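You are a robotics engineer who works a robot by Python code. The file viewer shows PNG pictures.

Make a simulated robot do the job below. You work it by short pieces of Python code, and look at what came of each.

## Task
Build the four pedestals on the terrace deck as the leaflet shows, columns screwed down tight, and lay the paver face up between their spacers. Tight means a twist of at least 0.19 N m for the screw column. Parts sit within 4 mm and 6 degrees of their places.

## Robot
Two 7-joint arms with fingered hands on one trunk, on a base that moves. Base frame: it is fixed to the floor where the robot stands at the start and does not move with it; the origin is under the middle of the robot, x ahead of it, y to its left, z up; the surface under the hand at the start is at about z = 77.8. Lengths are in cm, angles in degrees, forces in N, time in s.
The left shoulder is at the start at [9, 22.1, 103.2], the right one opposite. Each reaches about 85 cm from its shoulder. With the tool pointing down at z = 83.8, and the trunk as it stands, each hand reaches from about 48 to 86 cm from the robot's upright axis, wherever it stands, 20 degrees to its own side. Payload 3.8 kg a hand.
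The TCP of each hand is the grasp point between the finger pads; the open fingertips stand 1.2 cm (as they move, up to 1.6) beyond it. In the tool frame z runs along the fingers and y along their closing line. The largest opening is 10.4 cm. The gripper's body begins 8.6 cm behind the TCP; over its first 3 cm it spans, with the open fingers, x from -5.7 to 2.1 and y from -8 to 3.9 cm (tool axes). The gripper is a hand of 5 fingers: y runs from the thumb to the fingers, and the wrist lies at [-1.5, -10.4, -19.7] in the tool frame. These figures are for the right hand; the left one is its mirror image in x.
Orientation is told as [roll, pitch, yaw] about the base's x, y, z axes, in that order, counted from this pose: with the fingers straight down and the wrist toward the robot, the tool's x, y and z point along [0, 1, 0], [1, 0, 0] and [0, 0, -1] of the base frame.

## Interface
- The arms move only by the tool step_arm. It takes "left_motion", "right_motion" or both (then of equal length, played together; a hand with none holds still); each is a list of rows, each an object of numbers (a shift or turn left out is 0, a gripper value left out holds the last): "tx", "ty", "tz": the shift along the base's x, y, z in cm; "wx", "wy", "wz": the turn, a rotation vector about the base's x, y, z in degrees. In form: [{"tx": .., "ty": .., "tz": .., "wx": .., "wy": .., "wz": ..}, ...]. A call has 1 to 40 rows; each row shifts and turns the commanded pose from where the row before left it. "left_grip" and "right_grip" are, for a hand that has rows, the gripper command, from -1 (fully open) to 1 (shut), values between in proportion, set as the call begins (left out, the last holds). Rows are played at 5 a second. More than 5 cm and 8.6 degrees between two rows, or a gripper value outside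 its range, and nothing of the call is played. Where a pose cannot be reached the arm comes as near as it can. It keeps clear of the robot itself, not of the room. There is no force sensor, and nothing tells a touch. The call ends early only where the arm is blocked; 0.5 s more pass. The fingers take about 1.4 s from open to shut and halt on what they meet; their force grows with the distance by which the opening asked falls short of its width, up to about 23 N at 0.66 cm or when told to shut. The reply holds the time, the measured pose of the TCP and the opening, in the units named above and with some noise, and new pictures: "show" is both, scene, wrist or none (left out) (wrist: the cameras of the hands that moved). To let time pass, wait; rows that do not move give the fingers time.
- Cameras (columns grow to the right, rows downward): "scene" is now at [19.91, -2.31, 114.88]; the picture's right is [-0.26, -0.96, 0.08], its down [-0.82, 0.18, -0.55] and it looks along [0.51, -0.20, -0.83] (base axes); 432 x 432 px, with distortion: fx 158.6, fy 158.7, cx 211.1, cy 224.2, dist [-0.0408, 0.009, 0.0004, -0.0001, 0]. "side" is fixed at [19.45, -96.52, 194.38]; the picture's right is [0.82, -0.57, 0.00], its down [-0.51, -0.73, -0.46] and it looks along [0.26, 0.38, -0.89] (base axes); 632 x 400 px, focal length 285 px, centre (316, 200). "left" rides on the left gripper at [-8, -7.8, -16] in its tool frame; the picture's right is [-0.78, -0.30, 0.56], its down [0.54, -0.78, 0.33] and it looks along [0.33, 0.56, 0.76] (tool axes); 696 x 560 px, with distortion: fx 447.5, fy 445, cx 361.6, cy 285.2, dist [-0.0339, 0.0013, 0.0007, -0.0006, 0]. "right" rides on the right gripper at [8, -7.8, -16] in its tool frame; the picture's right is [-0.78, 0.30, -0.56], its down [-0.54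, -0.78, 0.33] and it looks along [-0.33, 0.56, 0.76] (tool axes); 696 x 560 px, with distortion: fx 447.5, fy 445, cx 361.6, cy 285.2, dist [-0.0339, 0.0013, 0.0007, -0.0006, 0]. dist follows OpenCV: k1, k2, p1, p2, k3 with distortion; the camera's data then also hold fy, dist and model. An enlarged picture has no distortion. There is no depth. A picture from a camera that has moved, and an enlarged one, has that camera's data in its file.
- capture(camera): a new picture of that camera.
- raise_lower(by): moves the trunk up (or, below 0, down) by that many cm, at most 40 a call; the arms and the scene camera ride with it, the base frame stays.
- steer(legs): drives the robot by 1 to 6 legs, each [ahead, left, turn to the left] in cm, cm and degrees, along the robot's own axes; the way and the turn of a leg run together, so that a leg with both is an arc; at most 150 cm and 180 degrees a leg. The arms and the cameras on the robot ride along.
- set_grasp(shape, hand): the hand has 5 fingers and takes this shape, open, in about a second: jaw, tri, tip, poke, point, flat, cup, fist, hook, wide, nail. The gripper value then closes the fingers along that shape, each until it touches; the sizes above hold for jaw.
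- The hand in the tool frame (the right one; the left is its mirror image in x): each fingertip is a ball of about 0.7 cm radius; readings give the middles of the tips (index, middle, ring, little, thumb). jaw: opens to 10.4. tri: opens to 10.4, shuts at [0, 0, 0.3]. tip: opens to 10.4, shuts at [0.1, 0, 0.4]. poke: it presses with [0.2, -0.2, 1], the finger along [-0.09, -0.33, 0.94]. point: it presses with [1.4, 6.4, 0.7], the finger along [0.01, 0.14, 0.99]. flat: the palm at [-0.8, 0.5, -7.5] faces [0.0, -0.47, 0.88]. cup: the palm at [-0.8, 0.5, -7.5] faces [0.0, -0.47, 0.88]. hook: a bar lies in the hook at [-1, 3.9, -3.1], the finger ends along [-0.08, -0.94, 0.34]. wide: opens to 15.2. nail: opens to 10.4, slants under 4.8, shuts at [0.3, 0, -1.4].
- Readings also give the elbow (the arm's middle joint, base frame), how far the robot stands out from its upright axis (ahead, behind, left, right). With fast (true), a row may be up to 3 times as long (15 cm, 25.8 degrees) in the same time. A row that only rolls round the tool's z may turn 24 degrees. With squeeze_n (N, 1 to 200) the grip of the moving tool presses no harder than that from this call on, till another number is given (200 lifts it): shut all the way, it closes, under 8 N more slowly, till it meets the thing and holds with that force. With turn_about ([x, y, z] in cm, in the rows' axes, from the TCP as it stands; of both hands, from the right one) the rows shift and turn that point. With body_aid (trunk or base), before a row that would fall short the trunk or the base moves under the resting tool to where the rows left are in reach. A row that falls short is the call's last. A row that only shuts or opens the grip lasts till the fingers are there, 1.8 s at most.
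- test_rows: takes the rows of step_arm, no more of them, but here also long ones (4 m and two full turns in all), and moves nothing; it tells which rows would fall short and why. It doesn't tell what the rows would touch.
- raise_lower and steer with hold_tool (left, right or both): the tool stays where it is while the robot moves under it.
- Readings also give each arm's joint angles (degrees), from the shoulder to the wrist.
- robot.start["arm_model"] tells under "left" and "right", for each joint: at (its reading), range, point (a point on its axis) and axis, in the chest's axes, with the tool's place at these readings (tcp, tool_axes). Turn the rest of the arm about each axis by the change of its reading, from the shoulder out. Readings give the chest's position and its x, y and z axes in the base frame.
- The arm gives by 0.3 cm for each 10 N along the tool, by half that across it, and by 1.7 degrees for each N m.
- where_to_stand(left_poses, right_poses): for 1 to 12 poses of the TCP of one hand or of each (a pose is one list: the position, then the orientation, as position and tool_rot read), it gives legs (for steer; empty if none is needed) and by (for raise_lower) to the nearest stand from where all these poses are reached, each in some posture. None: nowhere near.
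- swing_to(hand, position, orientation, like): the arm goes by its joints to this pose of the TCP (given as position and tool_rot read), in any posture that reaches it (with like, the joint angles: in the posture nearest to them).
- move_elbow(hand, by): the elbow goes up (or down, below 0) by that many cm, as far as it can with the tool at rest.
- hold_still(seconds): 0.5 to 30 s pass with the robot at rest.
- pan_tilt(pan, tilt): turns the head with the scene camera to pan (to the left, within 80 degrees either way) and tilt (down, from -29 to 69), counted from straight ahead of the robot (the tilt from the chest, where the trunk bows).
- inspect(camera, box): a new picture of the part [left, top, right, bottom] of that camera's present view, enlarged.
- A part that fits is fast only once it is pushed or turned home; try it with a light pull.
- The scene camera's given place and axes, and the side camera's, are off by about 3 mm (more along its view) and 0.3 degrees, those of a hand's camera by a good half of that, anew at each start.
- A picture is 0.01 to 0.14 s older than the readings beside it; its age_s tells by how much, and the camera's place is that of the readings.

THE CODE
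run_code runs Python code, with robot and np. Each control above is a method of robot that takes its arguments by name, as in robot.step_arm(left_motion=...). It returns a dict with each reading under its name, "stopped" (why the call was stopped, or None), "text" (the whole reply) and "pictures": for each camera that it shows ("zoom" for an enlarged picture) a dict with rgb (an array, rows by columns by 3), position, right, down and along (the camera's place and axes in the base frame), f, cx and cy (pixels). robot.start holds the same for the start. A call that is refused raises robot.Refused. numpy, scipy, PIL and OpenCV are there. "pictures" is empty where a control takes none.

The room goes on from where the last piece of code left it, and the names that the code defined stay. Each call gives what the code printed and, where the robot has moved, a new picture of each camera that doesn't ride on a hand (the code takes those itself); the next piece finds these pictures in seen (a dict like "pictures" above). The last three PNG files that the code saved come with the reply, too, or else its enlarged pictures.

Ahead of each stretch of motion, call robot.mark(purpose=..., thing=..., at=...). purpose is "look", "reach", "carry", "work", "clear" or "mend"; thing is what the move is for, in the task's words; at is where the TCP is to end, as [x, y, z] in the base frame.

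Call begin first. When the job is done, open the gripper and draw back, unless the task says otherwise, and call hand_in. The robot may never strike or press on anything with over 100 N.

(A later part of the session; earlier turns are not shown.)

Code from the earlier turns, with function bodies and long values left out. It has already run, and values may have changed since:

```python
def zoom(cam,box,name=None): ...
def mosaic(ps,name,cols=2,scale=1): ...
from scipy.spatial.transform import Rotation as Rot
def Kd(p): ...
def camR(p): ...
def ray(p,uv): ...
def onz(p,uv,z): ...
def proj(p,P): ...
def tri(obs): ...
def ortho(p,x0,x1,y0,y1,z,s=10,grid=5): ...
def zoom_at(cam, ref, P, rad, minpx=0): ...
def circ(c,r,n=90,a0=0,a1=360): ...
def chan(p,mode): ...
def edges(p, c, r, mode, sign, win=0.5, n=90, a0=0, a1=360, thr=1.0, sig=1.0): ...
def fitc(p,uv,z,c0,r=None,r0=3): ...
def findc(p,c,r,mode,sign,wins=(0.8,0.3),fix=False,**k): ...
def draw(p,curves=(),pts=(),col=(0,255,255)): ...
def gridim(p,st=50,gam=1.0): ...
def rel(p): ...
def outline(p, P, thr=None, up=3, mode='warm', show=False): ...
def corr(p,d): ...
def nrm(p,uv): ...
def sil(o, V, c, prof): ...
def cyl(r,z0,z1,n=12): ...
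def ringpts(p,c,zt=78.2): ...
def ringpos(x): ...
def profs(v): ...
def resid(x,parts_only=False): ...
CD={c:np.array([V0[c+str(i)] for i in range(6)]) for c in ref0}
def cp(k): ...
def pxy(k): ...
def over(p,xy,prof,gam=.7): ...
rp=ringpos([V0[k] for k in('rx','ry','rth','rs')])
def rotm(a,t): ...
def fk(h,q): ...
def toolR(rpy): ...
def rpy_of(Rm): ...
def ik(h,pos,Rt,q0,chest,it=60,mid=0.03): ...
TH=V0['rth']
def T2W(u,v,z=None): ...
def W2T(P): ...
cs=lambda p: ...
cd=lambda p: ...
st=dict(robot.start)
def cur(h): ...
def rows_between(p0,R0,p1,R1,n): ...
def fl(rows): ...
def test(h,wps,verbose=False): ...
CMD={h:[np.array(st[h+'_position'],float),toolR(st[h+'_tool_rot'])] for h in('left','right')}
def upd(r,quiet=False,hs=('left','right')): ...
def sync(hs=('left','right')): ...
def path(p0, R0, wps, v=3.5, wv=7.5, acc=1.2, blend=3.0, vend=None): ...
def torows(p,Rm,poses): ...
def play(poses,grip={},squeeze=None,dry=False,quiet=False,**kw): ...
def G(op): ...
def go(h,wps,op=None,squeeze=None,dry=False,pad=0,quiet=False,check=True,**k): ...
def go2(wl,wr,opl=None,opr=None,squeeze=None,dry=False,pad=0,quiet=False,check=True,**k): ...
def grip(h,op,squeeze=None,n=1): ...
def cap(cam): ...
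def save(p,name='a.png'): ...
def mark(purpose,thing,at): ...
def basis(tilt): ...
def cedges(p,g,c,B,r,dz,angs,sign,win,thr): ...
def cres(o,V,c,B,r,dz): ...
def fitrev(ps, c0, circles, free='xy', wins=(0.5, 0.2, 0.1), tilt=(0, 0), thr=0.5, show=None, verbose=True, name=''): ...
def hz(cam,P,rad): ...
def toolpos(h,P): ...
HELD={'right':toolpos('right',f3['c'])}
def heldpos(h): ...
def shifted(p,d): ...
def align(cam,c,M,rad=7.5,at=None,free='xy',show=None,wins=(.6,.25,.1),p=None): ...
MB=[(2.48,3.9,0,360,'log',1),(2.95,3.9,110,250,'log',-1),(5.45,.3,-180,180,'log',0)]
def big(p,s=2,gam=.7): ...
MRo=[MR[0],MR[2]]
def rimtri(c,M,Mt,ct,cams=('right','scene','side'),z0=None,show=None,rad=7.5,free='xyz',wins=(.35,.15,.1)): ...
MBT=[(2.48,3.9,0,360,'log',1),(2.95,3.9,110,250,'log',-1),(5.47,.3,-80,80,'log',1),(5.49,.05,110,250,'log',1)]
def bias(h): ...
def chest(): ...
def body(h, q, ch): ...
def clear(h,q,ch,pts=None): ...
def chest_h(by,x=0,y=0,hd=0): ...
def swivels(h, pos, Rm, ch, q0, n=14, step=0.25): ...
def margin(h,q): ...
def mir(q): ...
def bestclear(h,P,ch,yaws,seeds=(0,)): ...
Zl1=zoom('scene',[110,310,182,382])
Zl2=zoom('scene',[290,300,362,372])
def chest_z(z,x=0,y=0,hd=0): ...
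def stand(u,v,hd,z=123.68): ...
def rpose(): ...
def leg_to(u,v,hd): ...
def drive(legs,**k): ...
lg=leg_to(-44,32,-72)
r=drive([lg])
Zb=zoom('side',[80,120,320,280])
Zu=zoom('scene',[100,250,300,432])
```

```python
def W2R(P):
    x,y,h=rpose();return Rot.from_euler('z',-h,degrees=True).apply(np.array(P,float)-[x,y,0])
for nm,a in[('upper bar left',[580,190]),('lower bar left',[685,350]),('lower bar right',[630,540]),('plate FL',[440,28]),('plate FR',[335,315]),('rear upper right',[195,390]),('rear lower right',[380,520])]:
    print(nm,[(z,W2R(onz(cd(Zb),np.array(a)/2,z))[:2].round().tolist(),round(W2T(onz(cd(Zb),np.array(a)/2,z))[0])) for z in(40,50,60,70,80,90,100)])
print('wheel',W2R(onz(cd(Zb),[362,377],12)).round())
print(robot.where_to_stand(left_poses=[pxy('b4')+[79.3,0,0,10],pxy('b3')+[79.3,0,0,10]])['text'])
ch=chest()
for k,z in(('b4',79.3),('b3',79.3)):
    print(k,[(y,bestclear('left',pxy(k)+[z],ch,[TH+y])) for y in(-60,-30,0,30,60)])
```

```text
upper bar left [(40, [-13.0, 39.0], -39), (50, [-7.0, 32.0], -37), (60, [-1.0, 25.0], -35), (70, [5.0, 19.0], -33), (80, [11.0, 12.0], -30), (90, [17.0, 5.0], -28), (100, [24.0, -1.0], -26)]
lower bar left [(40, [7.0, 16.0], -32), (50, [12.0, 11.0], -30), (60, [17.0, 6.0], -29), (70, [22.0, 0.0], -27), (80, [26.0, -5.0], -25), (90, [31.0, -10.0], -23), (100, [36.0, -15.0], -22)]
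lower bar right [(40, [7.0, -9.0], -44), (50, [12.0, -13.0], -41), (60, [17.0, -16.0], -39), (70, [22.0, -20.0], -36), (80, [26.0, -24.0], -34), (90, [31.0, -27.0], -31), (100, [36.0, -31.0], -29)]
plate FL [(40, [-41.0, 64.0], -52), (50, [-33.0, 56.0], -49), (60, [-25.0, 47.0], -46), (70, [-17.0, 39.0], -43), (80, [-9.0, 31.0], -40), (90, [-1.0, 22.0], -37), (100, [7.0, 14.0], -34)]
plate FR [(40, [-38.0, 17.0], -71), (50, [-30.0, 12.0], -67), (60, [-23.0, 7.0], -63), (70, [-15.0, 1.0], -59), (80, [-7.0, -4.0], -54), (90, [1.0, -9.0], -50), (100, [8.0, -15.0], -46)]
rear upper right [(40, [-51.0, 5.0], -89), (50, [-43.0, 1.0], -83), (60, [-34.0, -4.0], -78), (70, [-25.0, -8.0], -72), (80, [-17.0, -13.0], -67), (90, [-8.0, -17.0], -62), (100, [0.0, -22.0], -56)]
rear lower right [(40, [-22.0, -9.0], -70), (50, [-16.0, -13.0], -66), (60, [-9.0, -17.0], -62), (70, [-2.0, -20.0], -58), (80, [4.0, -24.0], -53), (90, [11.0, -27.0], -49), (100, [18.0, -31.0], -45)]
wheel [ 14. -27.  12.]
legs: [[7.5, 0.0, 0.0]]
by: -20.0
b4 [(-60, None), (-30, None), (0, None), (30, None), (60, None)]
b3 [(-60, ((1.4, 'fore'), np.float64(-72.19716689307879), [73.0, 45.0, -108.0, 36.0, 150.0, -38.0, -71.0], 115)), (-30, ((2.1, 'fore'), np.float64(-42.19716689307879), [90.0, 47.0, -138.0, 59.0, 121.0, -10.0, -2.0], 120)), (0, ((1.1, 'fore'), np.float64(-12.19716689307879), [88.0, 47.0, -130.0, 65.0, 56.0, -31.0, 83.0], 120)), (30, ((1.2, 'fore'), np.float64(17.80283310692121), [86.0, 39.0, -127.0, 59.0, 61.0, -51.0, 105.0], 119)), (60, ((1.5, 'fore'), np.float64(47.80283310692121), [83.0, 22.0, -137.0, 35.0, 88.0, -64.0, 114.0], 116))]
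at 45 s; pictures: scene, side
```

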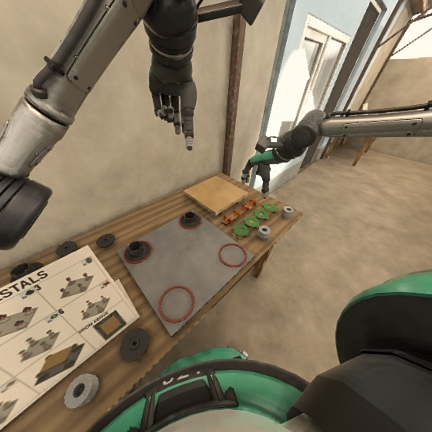

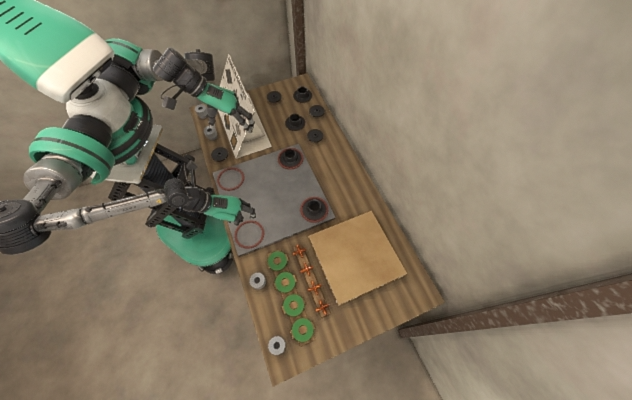

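```python
for u,v,hd in[(-47,32,-72),(-47,36,-72),(-46,33,-76)]:
    ch=stand(u,v,hd);print(u,v,hd)
    for k,z in(('b4',79.3),('b3',79.3),('h2',78.1)):
        o=[]
        for y in(-60,-30,0,15,30,60):
            b_=bestclear('left',pxy(k)+[z],ch,[TH+y])
            if b_: o.append((y,b_[0][0],b_[0][1][0],b_[3],b_[2][3]))
        print('   ',k,o)
def legs_via(pts):
    keep=st['robot x, y, heading'];out=[]
    for u,v,hd in pts:
        out.append(leg_to(u,v,hd));w=T2W(u,v);st['robot x, y, heading']=[w[0],w[1],hd+TH]
    st['robot x, y, heading']=keep;return out
lg=legs_via([(-48.5,30,-50),(-46.5,33,-75)]);print(lg)
mark('reach','pedestal base',pxy('b3')+[79.3])
r=drive(lg)
```

```text
-47 32 -72
    b4 [(0, 6.3, 'f', 117, 34.0), (30, 7.8, 'f', 120, 42.0), (60, 5.4, 'f', 115, 21.0)]
    b3 [(-60, 7.7, 'c', 125, 69.0), (-30, 4.6, 'f', 125, 84.0), (0, 4.6, 'f', 129, 91.0), (15, 4.6, 'f', 129, 92.0), (30, 5.1, 'f', 129, 90.0), (60, 7.0, 'f', 127, 80.0)]
    h2 [(0, 7.3, 'f', 118, 40.0), (15, 7.4, 'f', 118, 41.0), (30, 7.2, 'f', 117, 37.0)]
-47 36 -72
    b4 [(0, 7.8, 'f', 120, 43.0), (15, 8.2, 'f', 121, 48.0), (30, 8.3, 'f', 121, 47.0), (60, 6.9, 'f', 117, 29.0)]
    b3 [(-60, 7.7, 'c', 125, 72.0), (-30, 5.2, 'f', 126, 86.0), (0, 4.6, 'f', 129, 91.0), (15, 4.6, 'f', 129, 91.0), (30, 5.1, 'f', 129, 88.0), (60, 5.8, 'f', 121, 77.0)]
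    h2 [(0, 7.4, 'f', 118, 41.0), (15, 7.5, 'f', 118, 41.0), (30, 6.8, 'f', 117, 35.0)]
-46 33 -76
    b4 [(0, 7.7, 'f', 119, 41.0), (15, 2.1, 'f', 113, 47.0), (30, 2.3, 'f', 113, 48.0), (60, 8.1, 'f', 118, 34.0)]
    b3 [(-60, 7.7, 'c', 126, 73.0), (-30, 4.9, 'f', 126, 87.0), (0, 4.7, 'f', 130, 94.0), (15, 4.8, 'f', 130, 94.0), (30, 5.4, 'f', 130, 93.0), (60, 7.4, 'f', 127, 83.0)]
    h2 [(-30, 5.7, 'e', 115, 25.0), (0, 8.7, 'f', 120, 47.0), (15, 8.8, 'f', 120, 48.0), (30, 8.6, 'f', 119, 45.0)]
[[-3.0, -0.1, -21.8], [-1.8, 3.2, -25.0]]
robot [0.51, 9.61, -86.3] T [-46.6  33.3] -74.1 chest [0.29, 10.56, 123.74] t 48.3
  left [-3.54, -40.2, 127.24] [0.0, -0.2, -86.2] [96.0, -0.9, -51.4, 80.8, 44.8, -115.0, 58.7]
  right [-25.19, -43.7, 109.99] [-0.1, -0.1, -75.9] [-24.2, 119.4, 26.1, 110.7, 94.4, -43.3, 31.0]
at 48 s; pictures: scene, side
```

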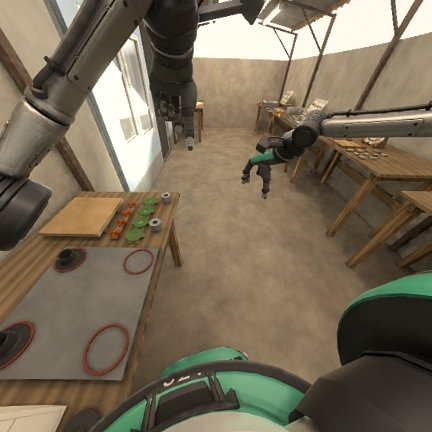

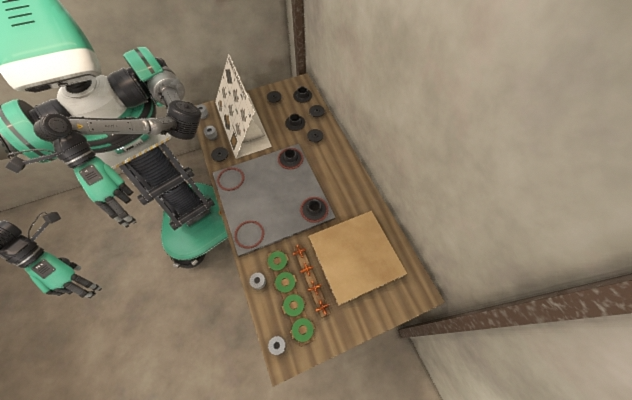

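```python
mark('look','terrace deck',CMD['left'][0])
r=upd(robot.pan_tilt(pan=52,tilt=48),quiet=True)
def ringcheck(cam='scene',ks='ABCD'):
    ref=cap(cam);H,W=ref['rgb'].shape[:2];out={}
    for k in ks:
        c=np.r_[rp[k],78.17];u=proj(ref,c)
        if not(0<u[0]<W and 0<u[1]<H): continue
        p=corr(zoom_at(cam,ref,c,8),CD[cam])
        try:
            f=fitrev(p,c,MRo,'xy',wins=(1.0,.4,.1),verbose=False);n=sum(len(i[2]) for i in f['inl'])
            f2=fitrev(p,f['c'],MRo,'xyz',wins=(.1,),verbose=False)
            print(cam,k,(f['c']-c).round(2),(f2['c']-c).round(2),n);out[k]=f['c']-c
        except Exception as e: print(k,'failed')
    return out
ringcheck()
b=pxy('b3');ch=chest()
wps=[[28,-38,114,0,0,-80],[58,-20,108,0,0,-75],b+[99,0,0,-72]]
print(test('left',wps+[b+[79.3,0,0,-72]]))
q=np.array(st['left_joint angles'])
for p,Rm in path(*CMD['left'],wps+[b+[79.3,0,0,-72]])[0](16):
    q,e,J=ik('left',p,Rm,q,ch);print(p.round(),q.round(),round(e,1),J[3].round(),clear('left',q,ch))
```

```text
scene A [-0.07  0.04  0.  ] [-0.11  0.06  0.1 ] 86
scene B [-0.07  0.03  0.  ] [-0.07  0.06  0.03] 86
scene C [-0.1   0.05  0.  ] [-0.14  0.09  0.05] 68
scene D [-0.15  0.05  0.  ] [-0.39  0.21  0.32] 25
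every row is in reach
[ -1. -40. 126.] [  96.    6.  -54.   87.   50. -114.   61.] 0.0 [ 25. -21. 126.] (28.3, 'upper')
[  6. -40. 123.] [  92.   20.  -56.   99.   55. -112.   63.] 0.0 [ 32. -20. 125.] (23.8, 'elbow')
[ 13. -39. 120.] [  87.   34.  -55.  109.   57. -108.   61.] 0.0 [ 39. -16. 122.] (17.6, 'elbow')
[ 20. -39. 117.] [  81.   48.  -53.  115.   59. -102.   57.] 0.0 [ 44. -12. 121.] (12.8, 'elbow')
[ 28. -38. 114.] [ 75.  62. -50. 118.  62. -93.  52.] 0.0 [ 48.  -6. 120.] (11.0, 'elbow')
[ 34. -34. 113.] [ 68.  79. -46. 123.  68. -83.  48.] 0.0 [ 51.   2. 122.] (12.7, 'elbow')
[ 41. -30. 111.] [ 62.  98. -46. 126.  77. -69.  41.] 0.0 [ 52.  11. 126.] (17.1, 'elbow')
[ 47. -26. 110.] [ 60. 114. -53. 124.  87. -55.  30.] 0.0 [ 50.  17. 130.] (15.2, 'hand')
[ 54. -22. 109.] [ 63. 122. -62. 119.  96. -47.  15.] 0.0 [ 48.  20. 131.] (11.3, 'hand')
[ 60. -18. 107.] [ 67. 127. -72. 113. 104. -44.  -1.] 0.0 [ 47.  23. 131.] (10.1, 'hand')
[ 64. -12. 104.] [ 73. 132. -82. 108. 111. -42. -17.] 0.0 [ 45.  26. 130.] (11.5, 'hand')
[ 69.  -6. 101.] [ 80. 134. -91.  99. 116. -44. -31.] 0.0 [ 45.  27. 128.] (13.9, 'cam')
[72. -2. 97.] [  88.  133. -100.   89.  120.  -46.  -43.] 0.0 [ 45.  27. 125.] (12.1, 'cam')
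[72. -2. 90.] [  96.  130. -114.   84.  120.  -39.  -50.] 0.0 [ 46.  26. 122.] (7.9, 'cam')
[72. -2. 82.] [ 109.  127. -129.   75.  122.  -35.  -58.] 0.0 [ 46.  24. 118.] (4.1, 'fore')
[72. -2. 79.] [ 116.  127. -136.   71.  122.  -35.  -61.] 0.0 [ 46.  23. 115.] (2.0, 'fore')
at 50 s; pictures: scene, side, 303_zoom.png, 304_zoom.png, 305_zoom.png
```

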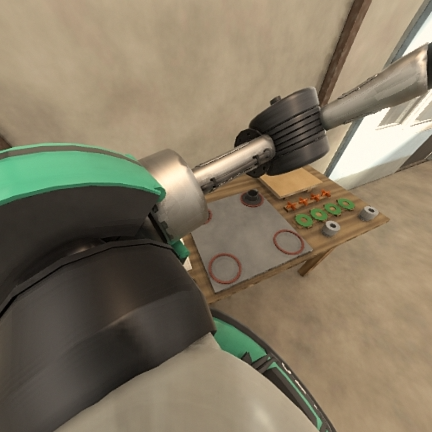

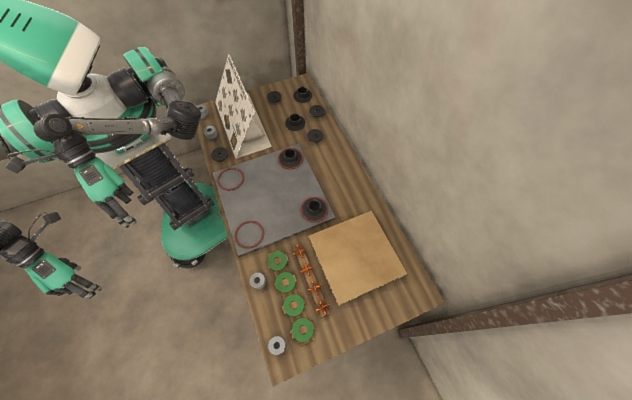

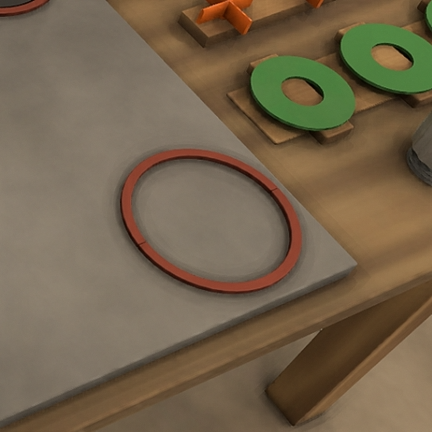

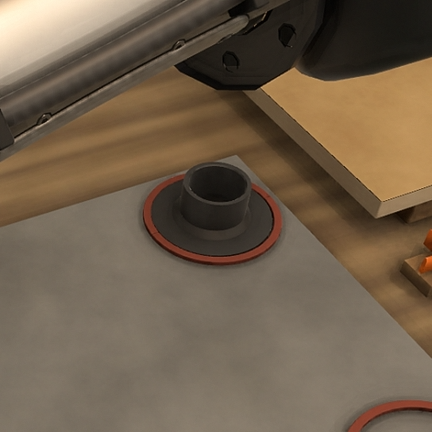

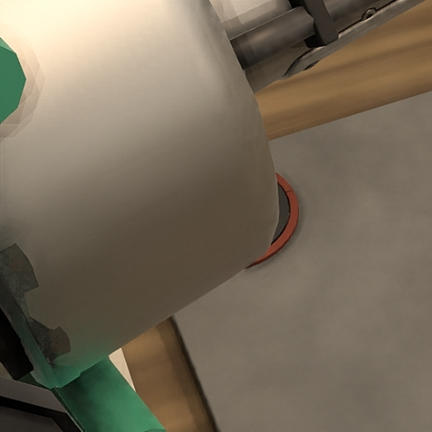

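```python
mark('reach','pedestal base',b+[79.3])
go('left',[[28,-38,114,0,0,-80],[58,-22,107,0,0,-75],b+[96,0,0,-72]],op=8.4,v=4.5,blend=10)
def predict(h,wps,n=6):
    q=np.array(st[h+'_joint angles']);ch=chest();print('now',q,st[h+'_elbow'],clear(h,q,ch))
    for p,Rm in path(*CMD[h],wps)[0](n):
        q,e,J=ik(h,p,Rm,q,ch,mid=0);print('  ',p.round(),q.round(),round(e,1),J[3].round(),clear(h,q,ch))
predict('left',[b+[79.3]])
print(st['chest position'])
save(cap('left'))
```

```text
left [72.42, -1.84, 95.81] [0.0, -0.1, -72.1] open 8.46 cmd [72.5  -1.81 96.  ] [  0.   0. -72.] t 55.6
now [  94.3  133.3 -103.2   88.1  114.6  -47.4  -43.1] [44.46, 27.55, 122.7] (11.0, 'cam')
   [72. -2. 95.] [  95.  133. -105.   87.  115.  -46.  -44.] 0.0 [ 45.  27. 122.] (10.5, 'cam')
   [72. -2. 92.] [  98.  132. -110.   86.  115.  -44.  -46.] 0.0 [ 45.  27. 121.] (8.8, 'cam')
   [72. -2. 88.] [ 103.  130. -118.   82.  116.  -40.  -50.] 0.0 [ 45.  26. 120.] (7.3, 'fore')
   [72. -2. 83.] [ 110.  128. -127.   76.  118.  -37.  -55.] 0.0 [ 46.  25. 117.] (4.4, 'fore')
   [72. -2. 80.] [ 116.  128. -134.   72.  120.  -36.  -59.] 0.0 [ 46.  24. 116.] (2.5, 'fore')
   [72. -2. 79.] [ 118.  128. -136.   70.  120.  -36.  -60.] 0.0 [ 46.  23. 115.] (1.7, 'fore')
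[0.24, 10.56, 123.95]
at 56 s; pictures: scene, side, a.png
```

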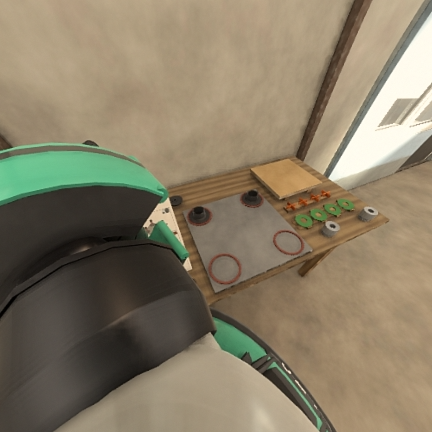

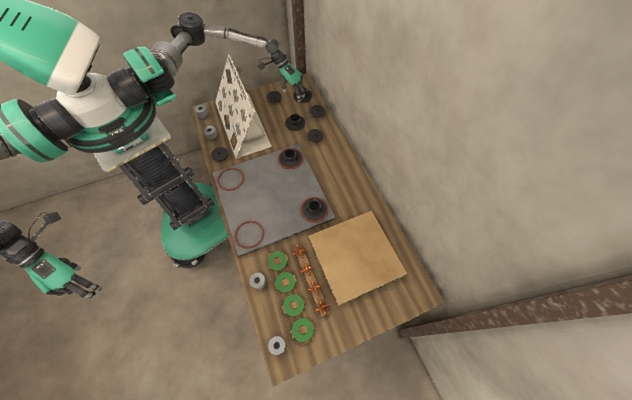

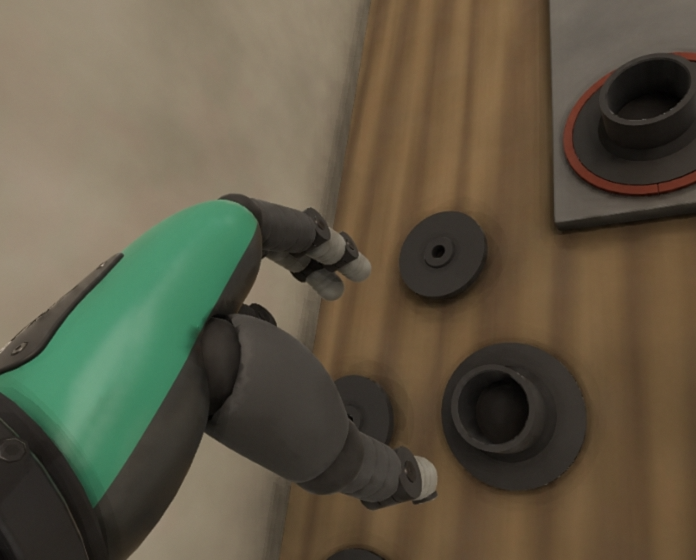

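```python
def simpath(h,q,ch,poses,mid=0.0):
    out=[]
    for p,Rm in poses:
        q,e,J=ik(h,p,Rm,q,ch,mid=mid);out.append((q,e,J,clear(h,q,ch)))
    return out
ch=chest();qn=np.array(st['left_joint angles'])
q,e,J=ik('left',*CMD['left'],qn,ch,mid=0)
sw=[(q,J)]
for sg in(1,-1):
    qq=q.copy();prev=None
    for k in range(8):
        p,R_,P,A=fk('left',qq);Jm=np.r_[np.cross(A,p-P).T,A.T*20];nv=np.linalg.svd(Jm)[2][-1]
        nv=nv*sg if prev is None else nv*np.sign(nv@prev);prev=nv
        qq,e,J=ik('left',*CMD['left'],qq+np.degrees(nv*.2),ch,mid=0);sw.append((qq,J))
for q,J in sorted(sw,key=lambda s:s[1][3][2]):
    o=simpath('left',q,ch,path(*CMD['left'],[b+[79.3]])[0](8))
    print(q.round(),J[3].round(),'->',o[-1][0].round(),o[-1][2][3].round(),o[-1][3])
p=hz('left',b+[78],7);f1=fitrev(p,b+[76.2],MBT,'xy');f2=fitrev(p,f1['c'],MBT,'xyz')
```

```text
[ 156.  143. -100.   88.   64.  -89.  -43.] [ 42.  19. 104.] -> [ 153.  147. -117.   70.   72.  -63.  -57.] [ 40.  20. 103.] (-3.0, 'fore')
[ 148.  142. -101.   88.   70.  -83.  -41.] [ 42.  21. 106.] -> [ 153.  147. -117.   70.   72.  -63.  -57.] [ 40.  20. 103.] (-3.0, 'fore')
[ 141.  141. -102.   88.   76.  -78.  -40.] [ 42.  23. 108.] -> [ 151.  146. -118.   70.   74.  -62.  -56.] [ 40.  20. 104.] (-3.3, 'fore')
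[ 133.  140. -103.   88.   82.  -73.  -39.] [ 43.  25. 110.] -> [ 145.  143. -122.   70.   81.  -57.  -55.] [ 41.  22. 105.] (-3.8, 'fore')
[ 125.  138. -103.   88.   88.  -67.  -38.] [ 43.  26. 113.] -> [ 140.  140. -125.   70.   88.  -53.  -54.] [ 42.  23. 107.] (-2.8, 'fore')
[ 117.  137. -104.   88.   95.  -62.  -38.] [ 43.  27. 115.] -> [ 134.  137. -129.   70.   95.  -48.  -55.] [ 43.  23. 109.] (-1.7, 'fore')
[ 109.  136. -104.   88.  101.  -57.  -39.] [ 44.  27. 118.] -> [ 129.  134. -131.   70.  103.  -43.  -56.] [ 44.  24. 111.] (-0.5, 'fore')
[ 102.  134. -104.   88.  108.  -52.  -41.] [ 44.  28. 120.] -> [ 123.  131. -134.   70.  111.  -39.  -58.] [ 45.  24. 113.] (0.7, 'fore')
[  94.  133. -103.   88.  115.  -47.  -43.] [ 45.  27. 123.] -> [ 118.  128. -136.   70.  120.  -36.  -60.] [ 46.  23. 115.] (1.7, 'fore')
[  87.  132. -102.   88.  122.  -44.  -46.] [ 45.  27. 125.] -> [ 114.  125. -137.   70.  128.  -33.  -64.] [ 47.  23. 117.] (2.7, 'fore')
[  80.  131. -102.   88.  129.  -40.  -49.] [ 45.  26. 127.] -> [ 109.  122. -138.   70.  137.  -30.  -68.] [ 47.  22. 118.] (3.5, 'fore')
[  74.  130. -101.   88.  137.  -37.  -54.] [ 46.  25. 129.] -> [ 105.  119. -139.   70.  146.  -28.  -73.] [ 48.  22. 119.] (4.1, 'fore')
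[  67.  129. -100.   88.  145.  -35.  -59.] [ 46.  25. 130.] -> [ 100.  117. -139.   70.  155.  -27.  -78.] [ 49.  21. 120.] (4.6, 'fore')
[ 62. 129. -99.  88. 153. -33. -64.] [ 46.  24. 132.] -> [  96.  115. -139.   70.  164.  -26.  -84.] [ 49.  20. 121.] (5.1, 'fore')
[ 56. 128. -98.  88. 161. -32. -69.] [ 46.  23. 133.] -> [  96.  115. -139.   70.  164.  -26.  -84.] [ 49.  20. 121.] (5.2, 'fore')
[ 54. 128. -97.  88. 164. -32. -71.] [ 46.  22. 133.] -> [  96.  115. -139.   70.  164.  -26.  -84.] [ 49.  20. 121.] (5.2, 'fore')
[ 54. 128. -97.  88. 164. -32. -71.] [ 46.  22. 133.] -> [  96.  115. -139.   70.  164.  -26.  -84.] [ 49.  20. 121.] (5.2, 'fore')
 xy [72.73 -1.68 76.2 ]  79/82:0.024 18/21:-0.002 31/32:0.006 16/23:0.030
 xyz [72.66 -1.65 76.47]  74/76:0.005 19/22:-0.010 21/35:-0.040 18/32:0.024
at 56 s; pictures: 313_zoom.png
```

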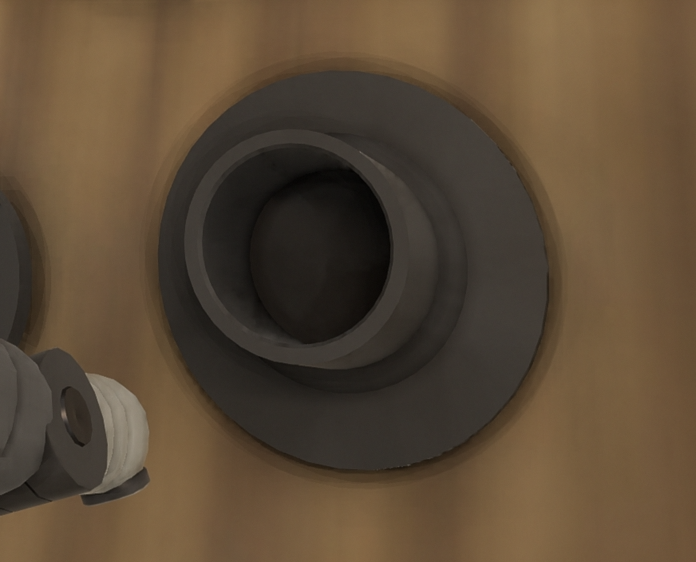

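```python
r=upd(robot.move_elbow(hand='left',by=7),hs=('left',));print(st['left_joint angles'],st['left_elbow'])
b=[72.6,-1.72]
go('left',[b+[84.5]])
predict('left',[b+[79.3]],3);print(st['chest position'])
ims=[];p=hz('left',b+[78],6.5);f1=fitrev(p,b+[76.2],MBT,'xy',show=ims);f2=fitrev(p,f1['c'],MBT,'xyz')
mosaic(ims+[zoom('side',[160,0,350,130])],'a.png')
```

```text
left [72.51, -1.85, 95.94] [0.0, 0.0, -72.1] open 8.46 cmd [72.5  -1.81 96.  ] [  0.   0. -72.] t 56.8
[70.4, 130.1, -100.0, 88.3, 141.2, -36.1, -56.2] [45.91, 25.04, 129.58]
left [72.73, -1.75, 84.4] [0.0, 0.0, -72.1] open 8.46 cmd [72.6  -1.72 84.5 ] [  0.   0. -72.] t 58.7
now [  90.9  122.4 -123.7   78.2  141.9  -29.9  -65.9] [47.69, 22.79, 122.69] (7.4, 'fore')
   [73. -2. 83.] [  93.  122. -127.   77.  143.  -29.  -67.] 0.0 [ 48.  23. 122.] (6.7, 'fore')
   [73. -2. 80.] [ 101.  120. -134.   73.  145.  -29.  -71.] 0.0 [ 48.  22. 120.] (4.8, 'fore')
   [73. -2. 79.] [ 104.  120. -138.   71.  145.  -28.  -73.] 0.0 [ 48.  22. 119.] (4.1, 'fore')
[0.33, 10.48, 123.66]
 xy [72.72 -1.63 76.2 ]  78/80:0.017 21/24:-0.017 28/32:-0.018 20/31:0.012
 xyz [72.69 -1.62 76.26]  76/78:0.007 21/24:-0.018 27/34:-0.033 21/32:0.002
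at 59 s; pictures: scene, side, a.png
```

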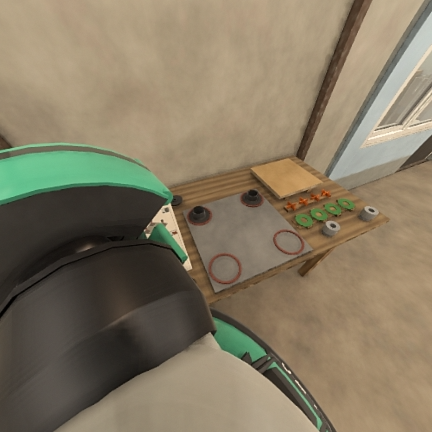

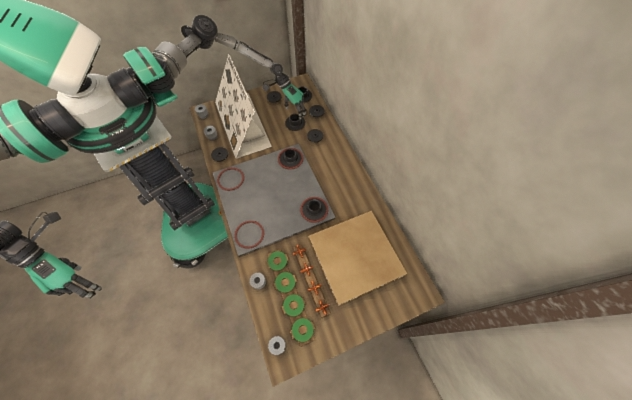

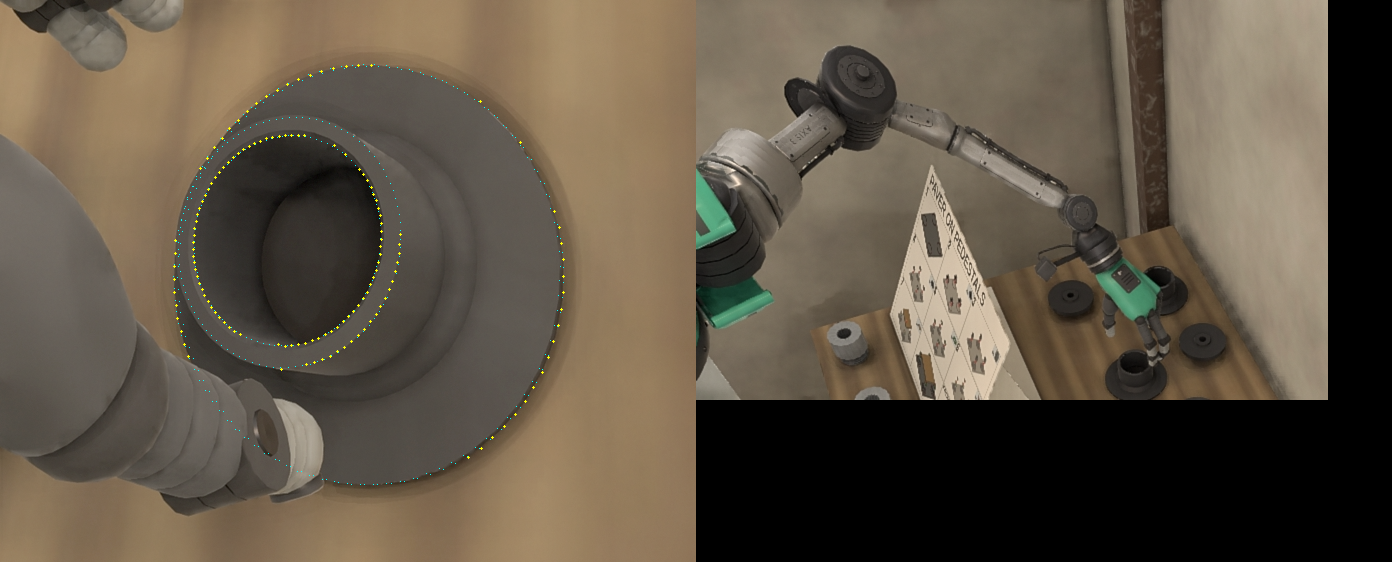

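```python
tgt=np.r_[f2['c'][:2],79.4]-bias('left')*[1,1,0]
go('left',[tgt])
grip('left',0,squeeze=200)
p=hz('left',f2['c']+[0,0,2],6.5);f3=fitrev(p,f2['c'],MBT,'xyz');HELD['left']=toolpos('left',f3['c']);print(HELD)
B=rp['B'];cB=np.r_[B,78.17]
p0=CMD['left'][0]
wps=[p0+[0,0,11],[58,-24,94,0,0,-78],[B[0]+3,B[1]+2,88,0,0,-85],[B[0],B[1],82.4,0,0,-85]]
predict('left',wps,12);print(test('left',[list(wps[0])+[0,0,-72]]+wps[1:]))
```

```text
left [72.41, -1.61, 79.37] [0.1, 0.1, -72.2] open 8.46 cmd [72.56 -1.59 79.4 ] [  0.   0. -72.] t 60.1
left [72.41, -1.63, 79.36] [0.1, -0.1, -72.2] open 5.12 cmd [72.56 -1.59 79.4 ] [  0.   0. -72.] t 61.8
 tips [[-0.88, 3.15, 0.39], [0.92, 3.2, 0.39], [2.51, -0.72, -5.69], [3.59, -0.86, -6.5], [-0.06, -3.57, 0.3]]
 xyz [72.71 -1.46 76.38]  60/70:0.007 18/24:-0.035 10/15:-0.035 26/33:0.004
{'right': array([ 0.06916647, -0.1719671 ,  3.07600536]), 'left': array([ 0.33184417, -0.07382451,  2.9799645 ])}
now [ 107.8  122.4 -137.1   71.3  137.2  -30.1  -68.5] [47.48, 22.79, 118.15] (3.5, 'fore')
   [73. -2. 82.] [ 100.  123. -129.   76.  136.  -31.  -65.] 0.0 [ 47.  23. 120.] (5.5, 'fore')
   [72. -2. 89.] [  85.  127. -113.   85.  134.  -33.  -56.] 0.0 [ 47.  25. 125.] (7.6, 'cam')
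   [69. -8. 91.] [  74.  125. -104.   95.  129.  -27.  -44.] 0.0 [ 47.  23. 128.] (6.3, 'cam')
   [ 64. -14.  92.] [ 59. 120. -92. 102. 120. -20. -27.] 0.0 [ 49.  20. 130.] (5.0, 'cam')
   [ 60. -21.  93.] [ 42. 115. -74. 106. 105. -17.  -3.] 0.0 [ 50.  15. 132.] (7.4, 'cam')
   [ 55. -26.  93.] [ 30. 110. -59. 110.  80. -20.  26.] 0.0 [ 51.  12. 131.] (8.1, 'wrist')
   [ 48. -30.  92.] [ 30. 101. -53. 115.  60. -31.  45.] 0.0 [ 52.  10. 127.] (9.2, 'wrist')
   [ 41. -33.  91.] [ 32.  87. -49. 116.  49. -44.  50.] 0.0 [ 52.   7. 121.] (9.6, 'fore')
   [ 34. -37.  90.] [ 35.  71. -48. 114.  41. -57.  51.] 0.0 [ 50.   2. 115.] (5.5, 'elbow')
   [ 27. -41.  89.] [ 39.  55. -51. 108.  33. -65.  50.] 0.0 [ 46.  -3. 110.] (1.5, 'elbow')
   [ 22. -44.  85.] [ 41.  43. -55.  98.  27. -64.  51.] 0.0 [ 42.  -6. 106.] (1.9, 'elbow')
   [ 21. -44.  82.] [ 41.  39. -56.  93.  24. -62.  51.] 0.0 [ 40.  -7. 105.] (2.7, 'elbow')
every row is in reach
at 62 s; pictures: scene, side, 325_zoom.png
```

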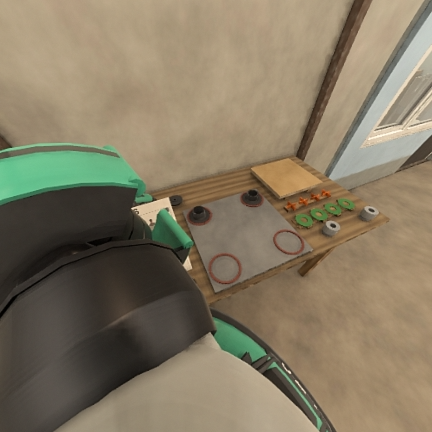

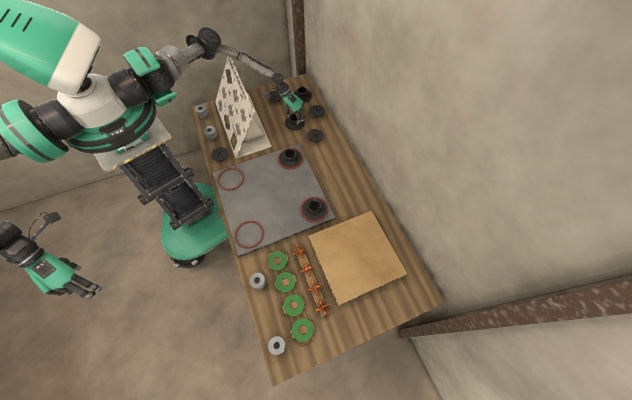

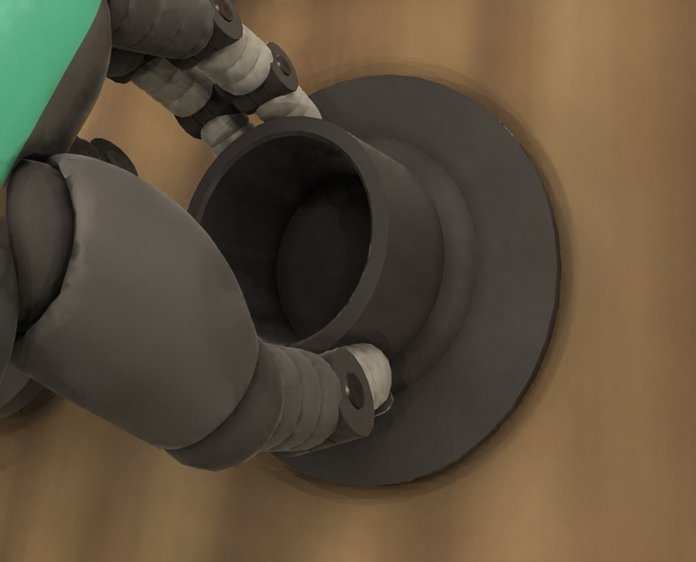

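```python
def evalpath(h,wps,q=None,ch=None,p0=None,n=16,mids=(0,.03)):
    q=np.array(st[h+'_joint angles']) if q is None else q;ch=chest() if ch is None else ch;res=[]
    ps=path(*(CMD[h] if p0 is None else p0),wps,blend=8)[0](n)
    for m in mids:
        o=simpath(h,q,ch,ps,m);i=int(np.argmin([x[3][0] for x in o[1:]]))+1
        res.append((o[i][3],'at',ps[i][0].round().tolist(),'err',round(max(x[1] for x in o),1),'end elbow',o[-1][2][3].round().tolist(),o[-1][3],'marg',round(min(margin(h,x[0]) for x in o))))
    return res
for y in(-140,-120,-100,-60,-40):
  for mid in([60,-24,97],[52,-42,97]):
    wps=[p0+[0,0,12],mid+[0,0,(y-72)/2],[B[0]+1,B[1]-1,90,0,0,y],[B[0],B[1],81,0,0,y]]
    print(y,mid,evalpath('left',wps,mids=(0,)))
```

```text
-140 [60, -24, 97] [((6.6, 'elbow'), 'at', [21.0, -44.0, 81.0], 'err', np.float64(0.0), 'end elbow', [42.0, -11.0, 113.0], (6.6, 'elbow'), 'marg', 15)]
-140 [52, -42, 97] [((5.4, 'elbow'), 'at', [21.0, -44.0, 81.0], 'err', np.float64(0.0), 'end elbow', [42.0, -10.0, 112.0], (5.4, 'elbow'), 'marg', 16)]
-120 [60, -24, 97] [((4.4, 'elbow'), 'at', [21.0, -44.0, 81.0], 'err', np.float64(0.0), 'end elbow', [43.0, -9.0, 111.0], (4.4, 'elbow'), 'marg', 15)]
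-120 [52, -42, 97] [((3.7, 'elbow'), 'at', [21.0, -44.0, 81.0], 'err', np.float64(0.0), 'end elbow', [43.0, -9.0, 111.0], (3.7, 'elbow'), 'marg', 16)]
-100 [60, -24, 97] [((2.6, 'elbow'), 'at', [21.0, -44.0, 81.0], 'err', np.float64(0.0), 'end elbow', [42.0, -8.0, 108.0], (2.6, 'elbow'), 'marg', 15)]
-100 [52, -42, 97] [((2.5, 'elbow'), 'at', [21.0, -44.0, 81.0], 'err', np.float64(0.0), 'end elbow', [42.0, -8.0, 108.0], (2.5, 'elbow'), 'marg', 16)]
-60 [60, -24, 97] [((0.6, 'elbow'), 'at', [32.0, -40.0, 92.0], 'err', np.float64(0.0), 'end elbow', [35.0, -7.0, 101.0], (5.4, 'elbow'), 'marg', 15)]
-60 [52, -42, 97] [((1.2, 'elbow'), 'at', [34.0, -44.0, 93.0], 'err', np.float64(0.0), 'end elbow', [36.0, -8.0, 102.0], (5.2, 'elbow'), 'marg', 16)]
-40 [60, -24, 97] [((7.3, 'cam'), 'at', [73.0, -2.0, 87.0], 'err', np.float64(18.6), 'end elbow', [40.0, -15.0, 130.0], (21.3, 'fore'), 'marg', 0)]
-40 [52, -42, 97] [((7.0, 'cam'), 'at', [68.0, -10.0, 93.0], 'err', np.float64(8.6), 'end elbow', [39.0, -16.0, 130.0], (23.9, 'elbow'), 'marg', 0)]
at 62 s; pictures: none, as the robot has not moved
```

```python
mark('carry','pedestal base',list(B)+[81])
y=-145;o=toolR([0,0,y])@HELD['left']
wps=[p0+[0,0,12],[60,-24,97,0,0,-108],[B[0]-o[0]+1,B[1]-o[1]+.5,89,0,0,y],[B[0]-o[0],B[1]-o[1],82.4,0,0,y]]
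go('left',wps,blend=8,v=4)
print(st['left_elbow'],clear('left',st['left_joint angles'],chest()))
ims=[]
f=rimtri(heldpos('left'),MB[:2],MRo,cB,cams=('left','scene','side'))
f=fitrev(f['ps'],f['c'],MB,'xyzt',wins=(.2,.1,.1),show=ims);print(toolpos('left',f['c']),cB)
mosaic(ims,'a.png')
```

```text
left [20.73, -44.15, 82.19] [-0.1, -0.1, -145.0] open 4.64 cmd [ 20.7  -44.24  82.4 ] [   0.    0. -145.] t 67.5
[42.68, -11.54, 114.57] (7.6, 'elbow')
align left xy [ 21.27 -44.62  78.17]  17/23:0.007 41/43:0.004
align scene xy [ 20.87 -44.37  78.17]  18/21:0.012 43/43:0.004
align side xy [ 20.94 -44.53  78.17]  15/17:0.006 43/43:0.002
JOINT xyz [ 20.85 -44.18  79.06]  52/58:0.014 25/28:-0.019 55/65:0.006 29/31:-0.025 16/23:0.001 9/16:0.007
 xyzt [ 20.85 -44.11  79.09] [ 0.4 -0. ] 54/59:0.009 24/30:-0.033 41/56:0.019 53/65:0.007 29/32:-0.022 49/58:0.027 14/22:-0.010 11/14:0.011 35/42:0.024
[ 0.03727506 -0.12390448  3.09560795] [ 20.95219379 -44.4669808   78.17      ]
at 68 s; pictures: scene, side, a.png
```

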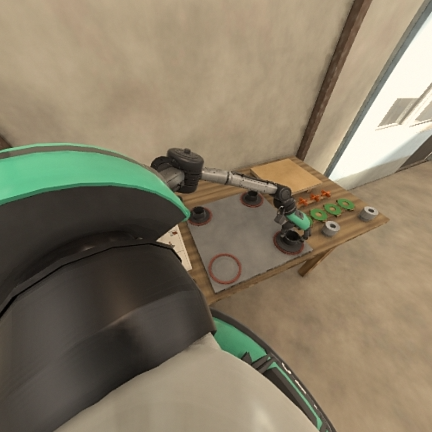

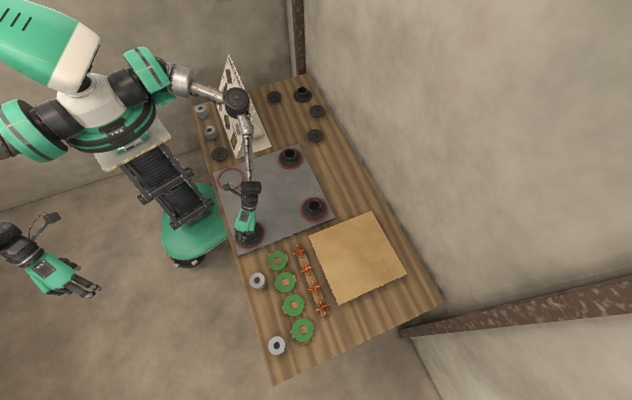

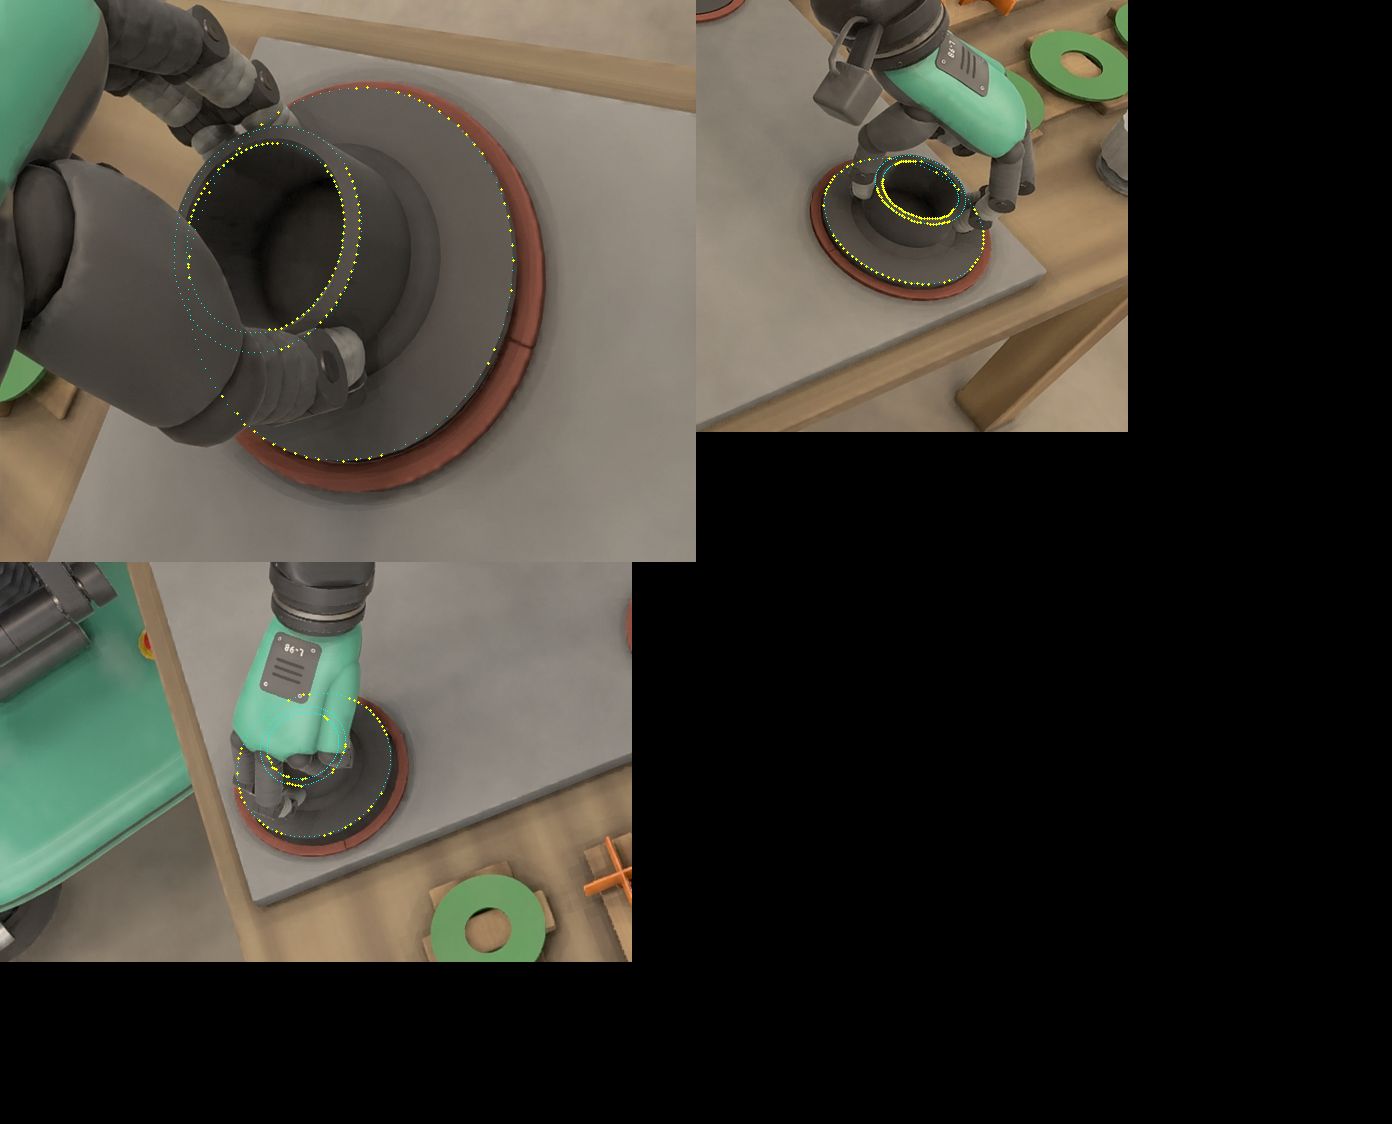

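```python
def seat_base(h,f,c):
    d=np.r_[c[:2],77.95]-f['c'];p0=CMD[h][0]
    go(h,[p0+[d[0],d[1],-.35],p0+[d[0],d[1],d[2]-.15]],v=.8,acc=.5,blend=.15)
    f=rimtri(np.r_[c[:2],78.0],MB[:2],MRo,c,cams=(h,'scene','side'))
    mosaic([big(hz(h,c,7),1),big(hz('scene',c,4),2)[150:710,80:776]],'a.png')
    return f
f=seat_base('left',f,cB)
if f['c'][2]<78.02:
    mark('clear','pedestal base',list(B)+[88]);grip('left',8.4)
b=pxy('b4');p0=CMD['left'][0]
for y in(-20,0,20):
  for mid in([62,-22,100],[66,-14,104]):
    wps=[p0+[0,0,8],mid+[0,0,-75],[b[0]-3,b[1]-3,94,0,0,y],b+[86,0,0,y],b+[79.4,0,0,y]]
    print(y,mid,evalpath('left',wps,n=24,mids=(0,)))
```

```text
left [20.9, -44.59, 81.08] [0.0, -0.1, -144.9] open 4.64 cmd [ 20.81 -44.6   81.11] [   0.    0. -145.] t 68.6
align left xy [ 21.02 -44.67  78.17]  15/18:0.021 41/43:0.008
align scene xy [ 20.88 -44.42  78.17]  19/25:0.000 43/43:0.002
align side xy [ 20.94 -44.53  78.17]  18/19:0.009 43/43:0.001
JOINT xyz [ 20.97 -44.55  78.  ]  55/63:0.008 28/32:-0.027 70/74:0.019 31/32:-0.008 13/23:-0.009 7/12:-0.004
left [20.89, -44.67, 81.01] [-0.1, -0.1, -145.0] open 8.59 cmd [ 20.81 -44.6   81.11] [   0.    0. -145.] t 70.3
 tips [[-0.83, 4.9, 0.34], [0.89, 4.87, 0.39], [2.43, -0.75, -5.56], [3.67, -0.8, -6.28], [-0.02, -5.04, 0.28]]
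-20 [62, -22, 100] [((2.5, 'fore'), 'at', [87.0, 13.0, 79.0], 'err', np.float64(0.0), 'end elbow', [48.0, 18.0, 113.0], (2.5, 'fore'), 'marg', 4)]
-20 [66, -14, 104] [((2.6, 'fore'), 'at', [87.0, 13.0, 79.0], 'err', np.float64(0.0), 'end elbow', [48.0, 18.0, 113.0], (2.6, 'fore'), 'marg', 3)]
0 [62, -22, 100] [((3.4, 'fore'), 'at', [87.0, 13.0, 79.0], 'err', np.float64(0.0), 'end elbow', [48.0, 19.0, 115.0], (3.4, 'fore'), 'marg', 1)]
0 [66, -14, 104] [((2.9, 'fore'), 'at', [87.0, 13.0, 79.0], 'err', np.float64(0.0), 'end elbow', [48.0, 20.0, 114.0], (2.9, 'fore'), 'marg', 4)]
20 [62, -22, 100] [((8.5, 'fore'), 'at', [87.0, 13.0, 79.0], 'err', np.float64(0.0), 'end elbow', [52.0, 10.0, 120.0], (8.5, 'fore'), 'marg', 0)]
20 [66, -14, 104] [((8.5, 'fore'), 'at', [87.0, 13.0, 79.0], 'err', np.float64(0.0), 'end elbow', [52.0, 10.0, 120.0], (8.5, 'fore'), 'marg', 0)]
at 70 s; pictures: scene, side, a.png
```

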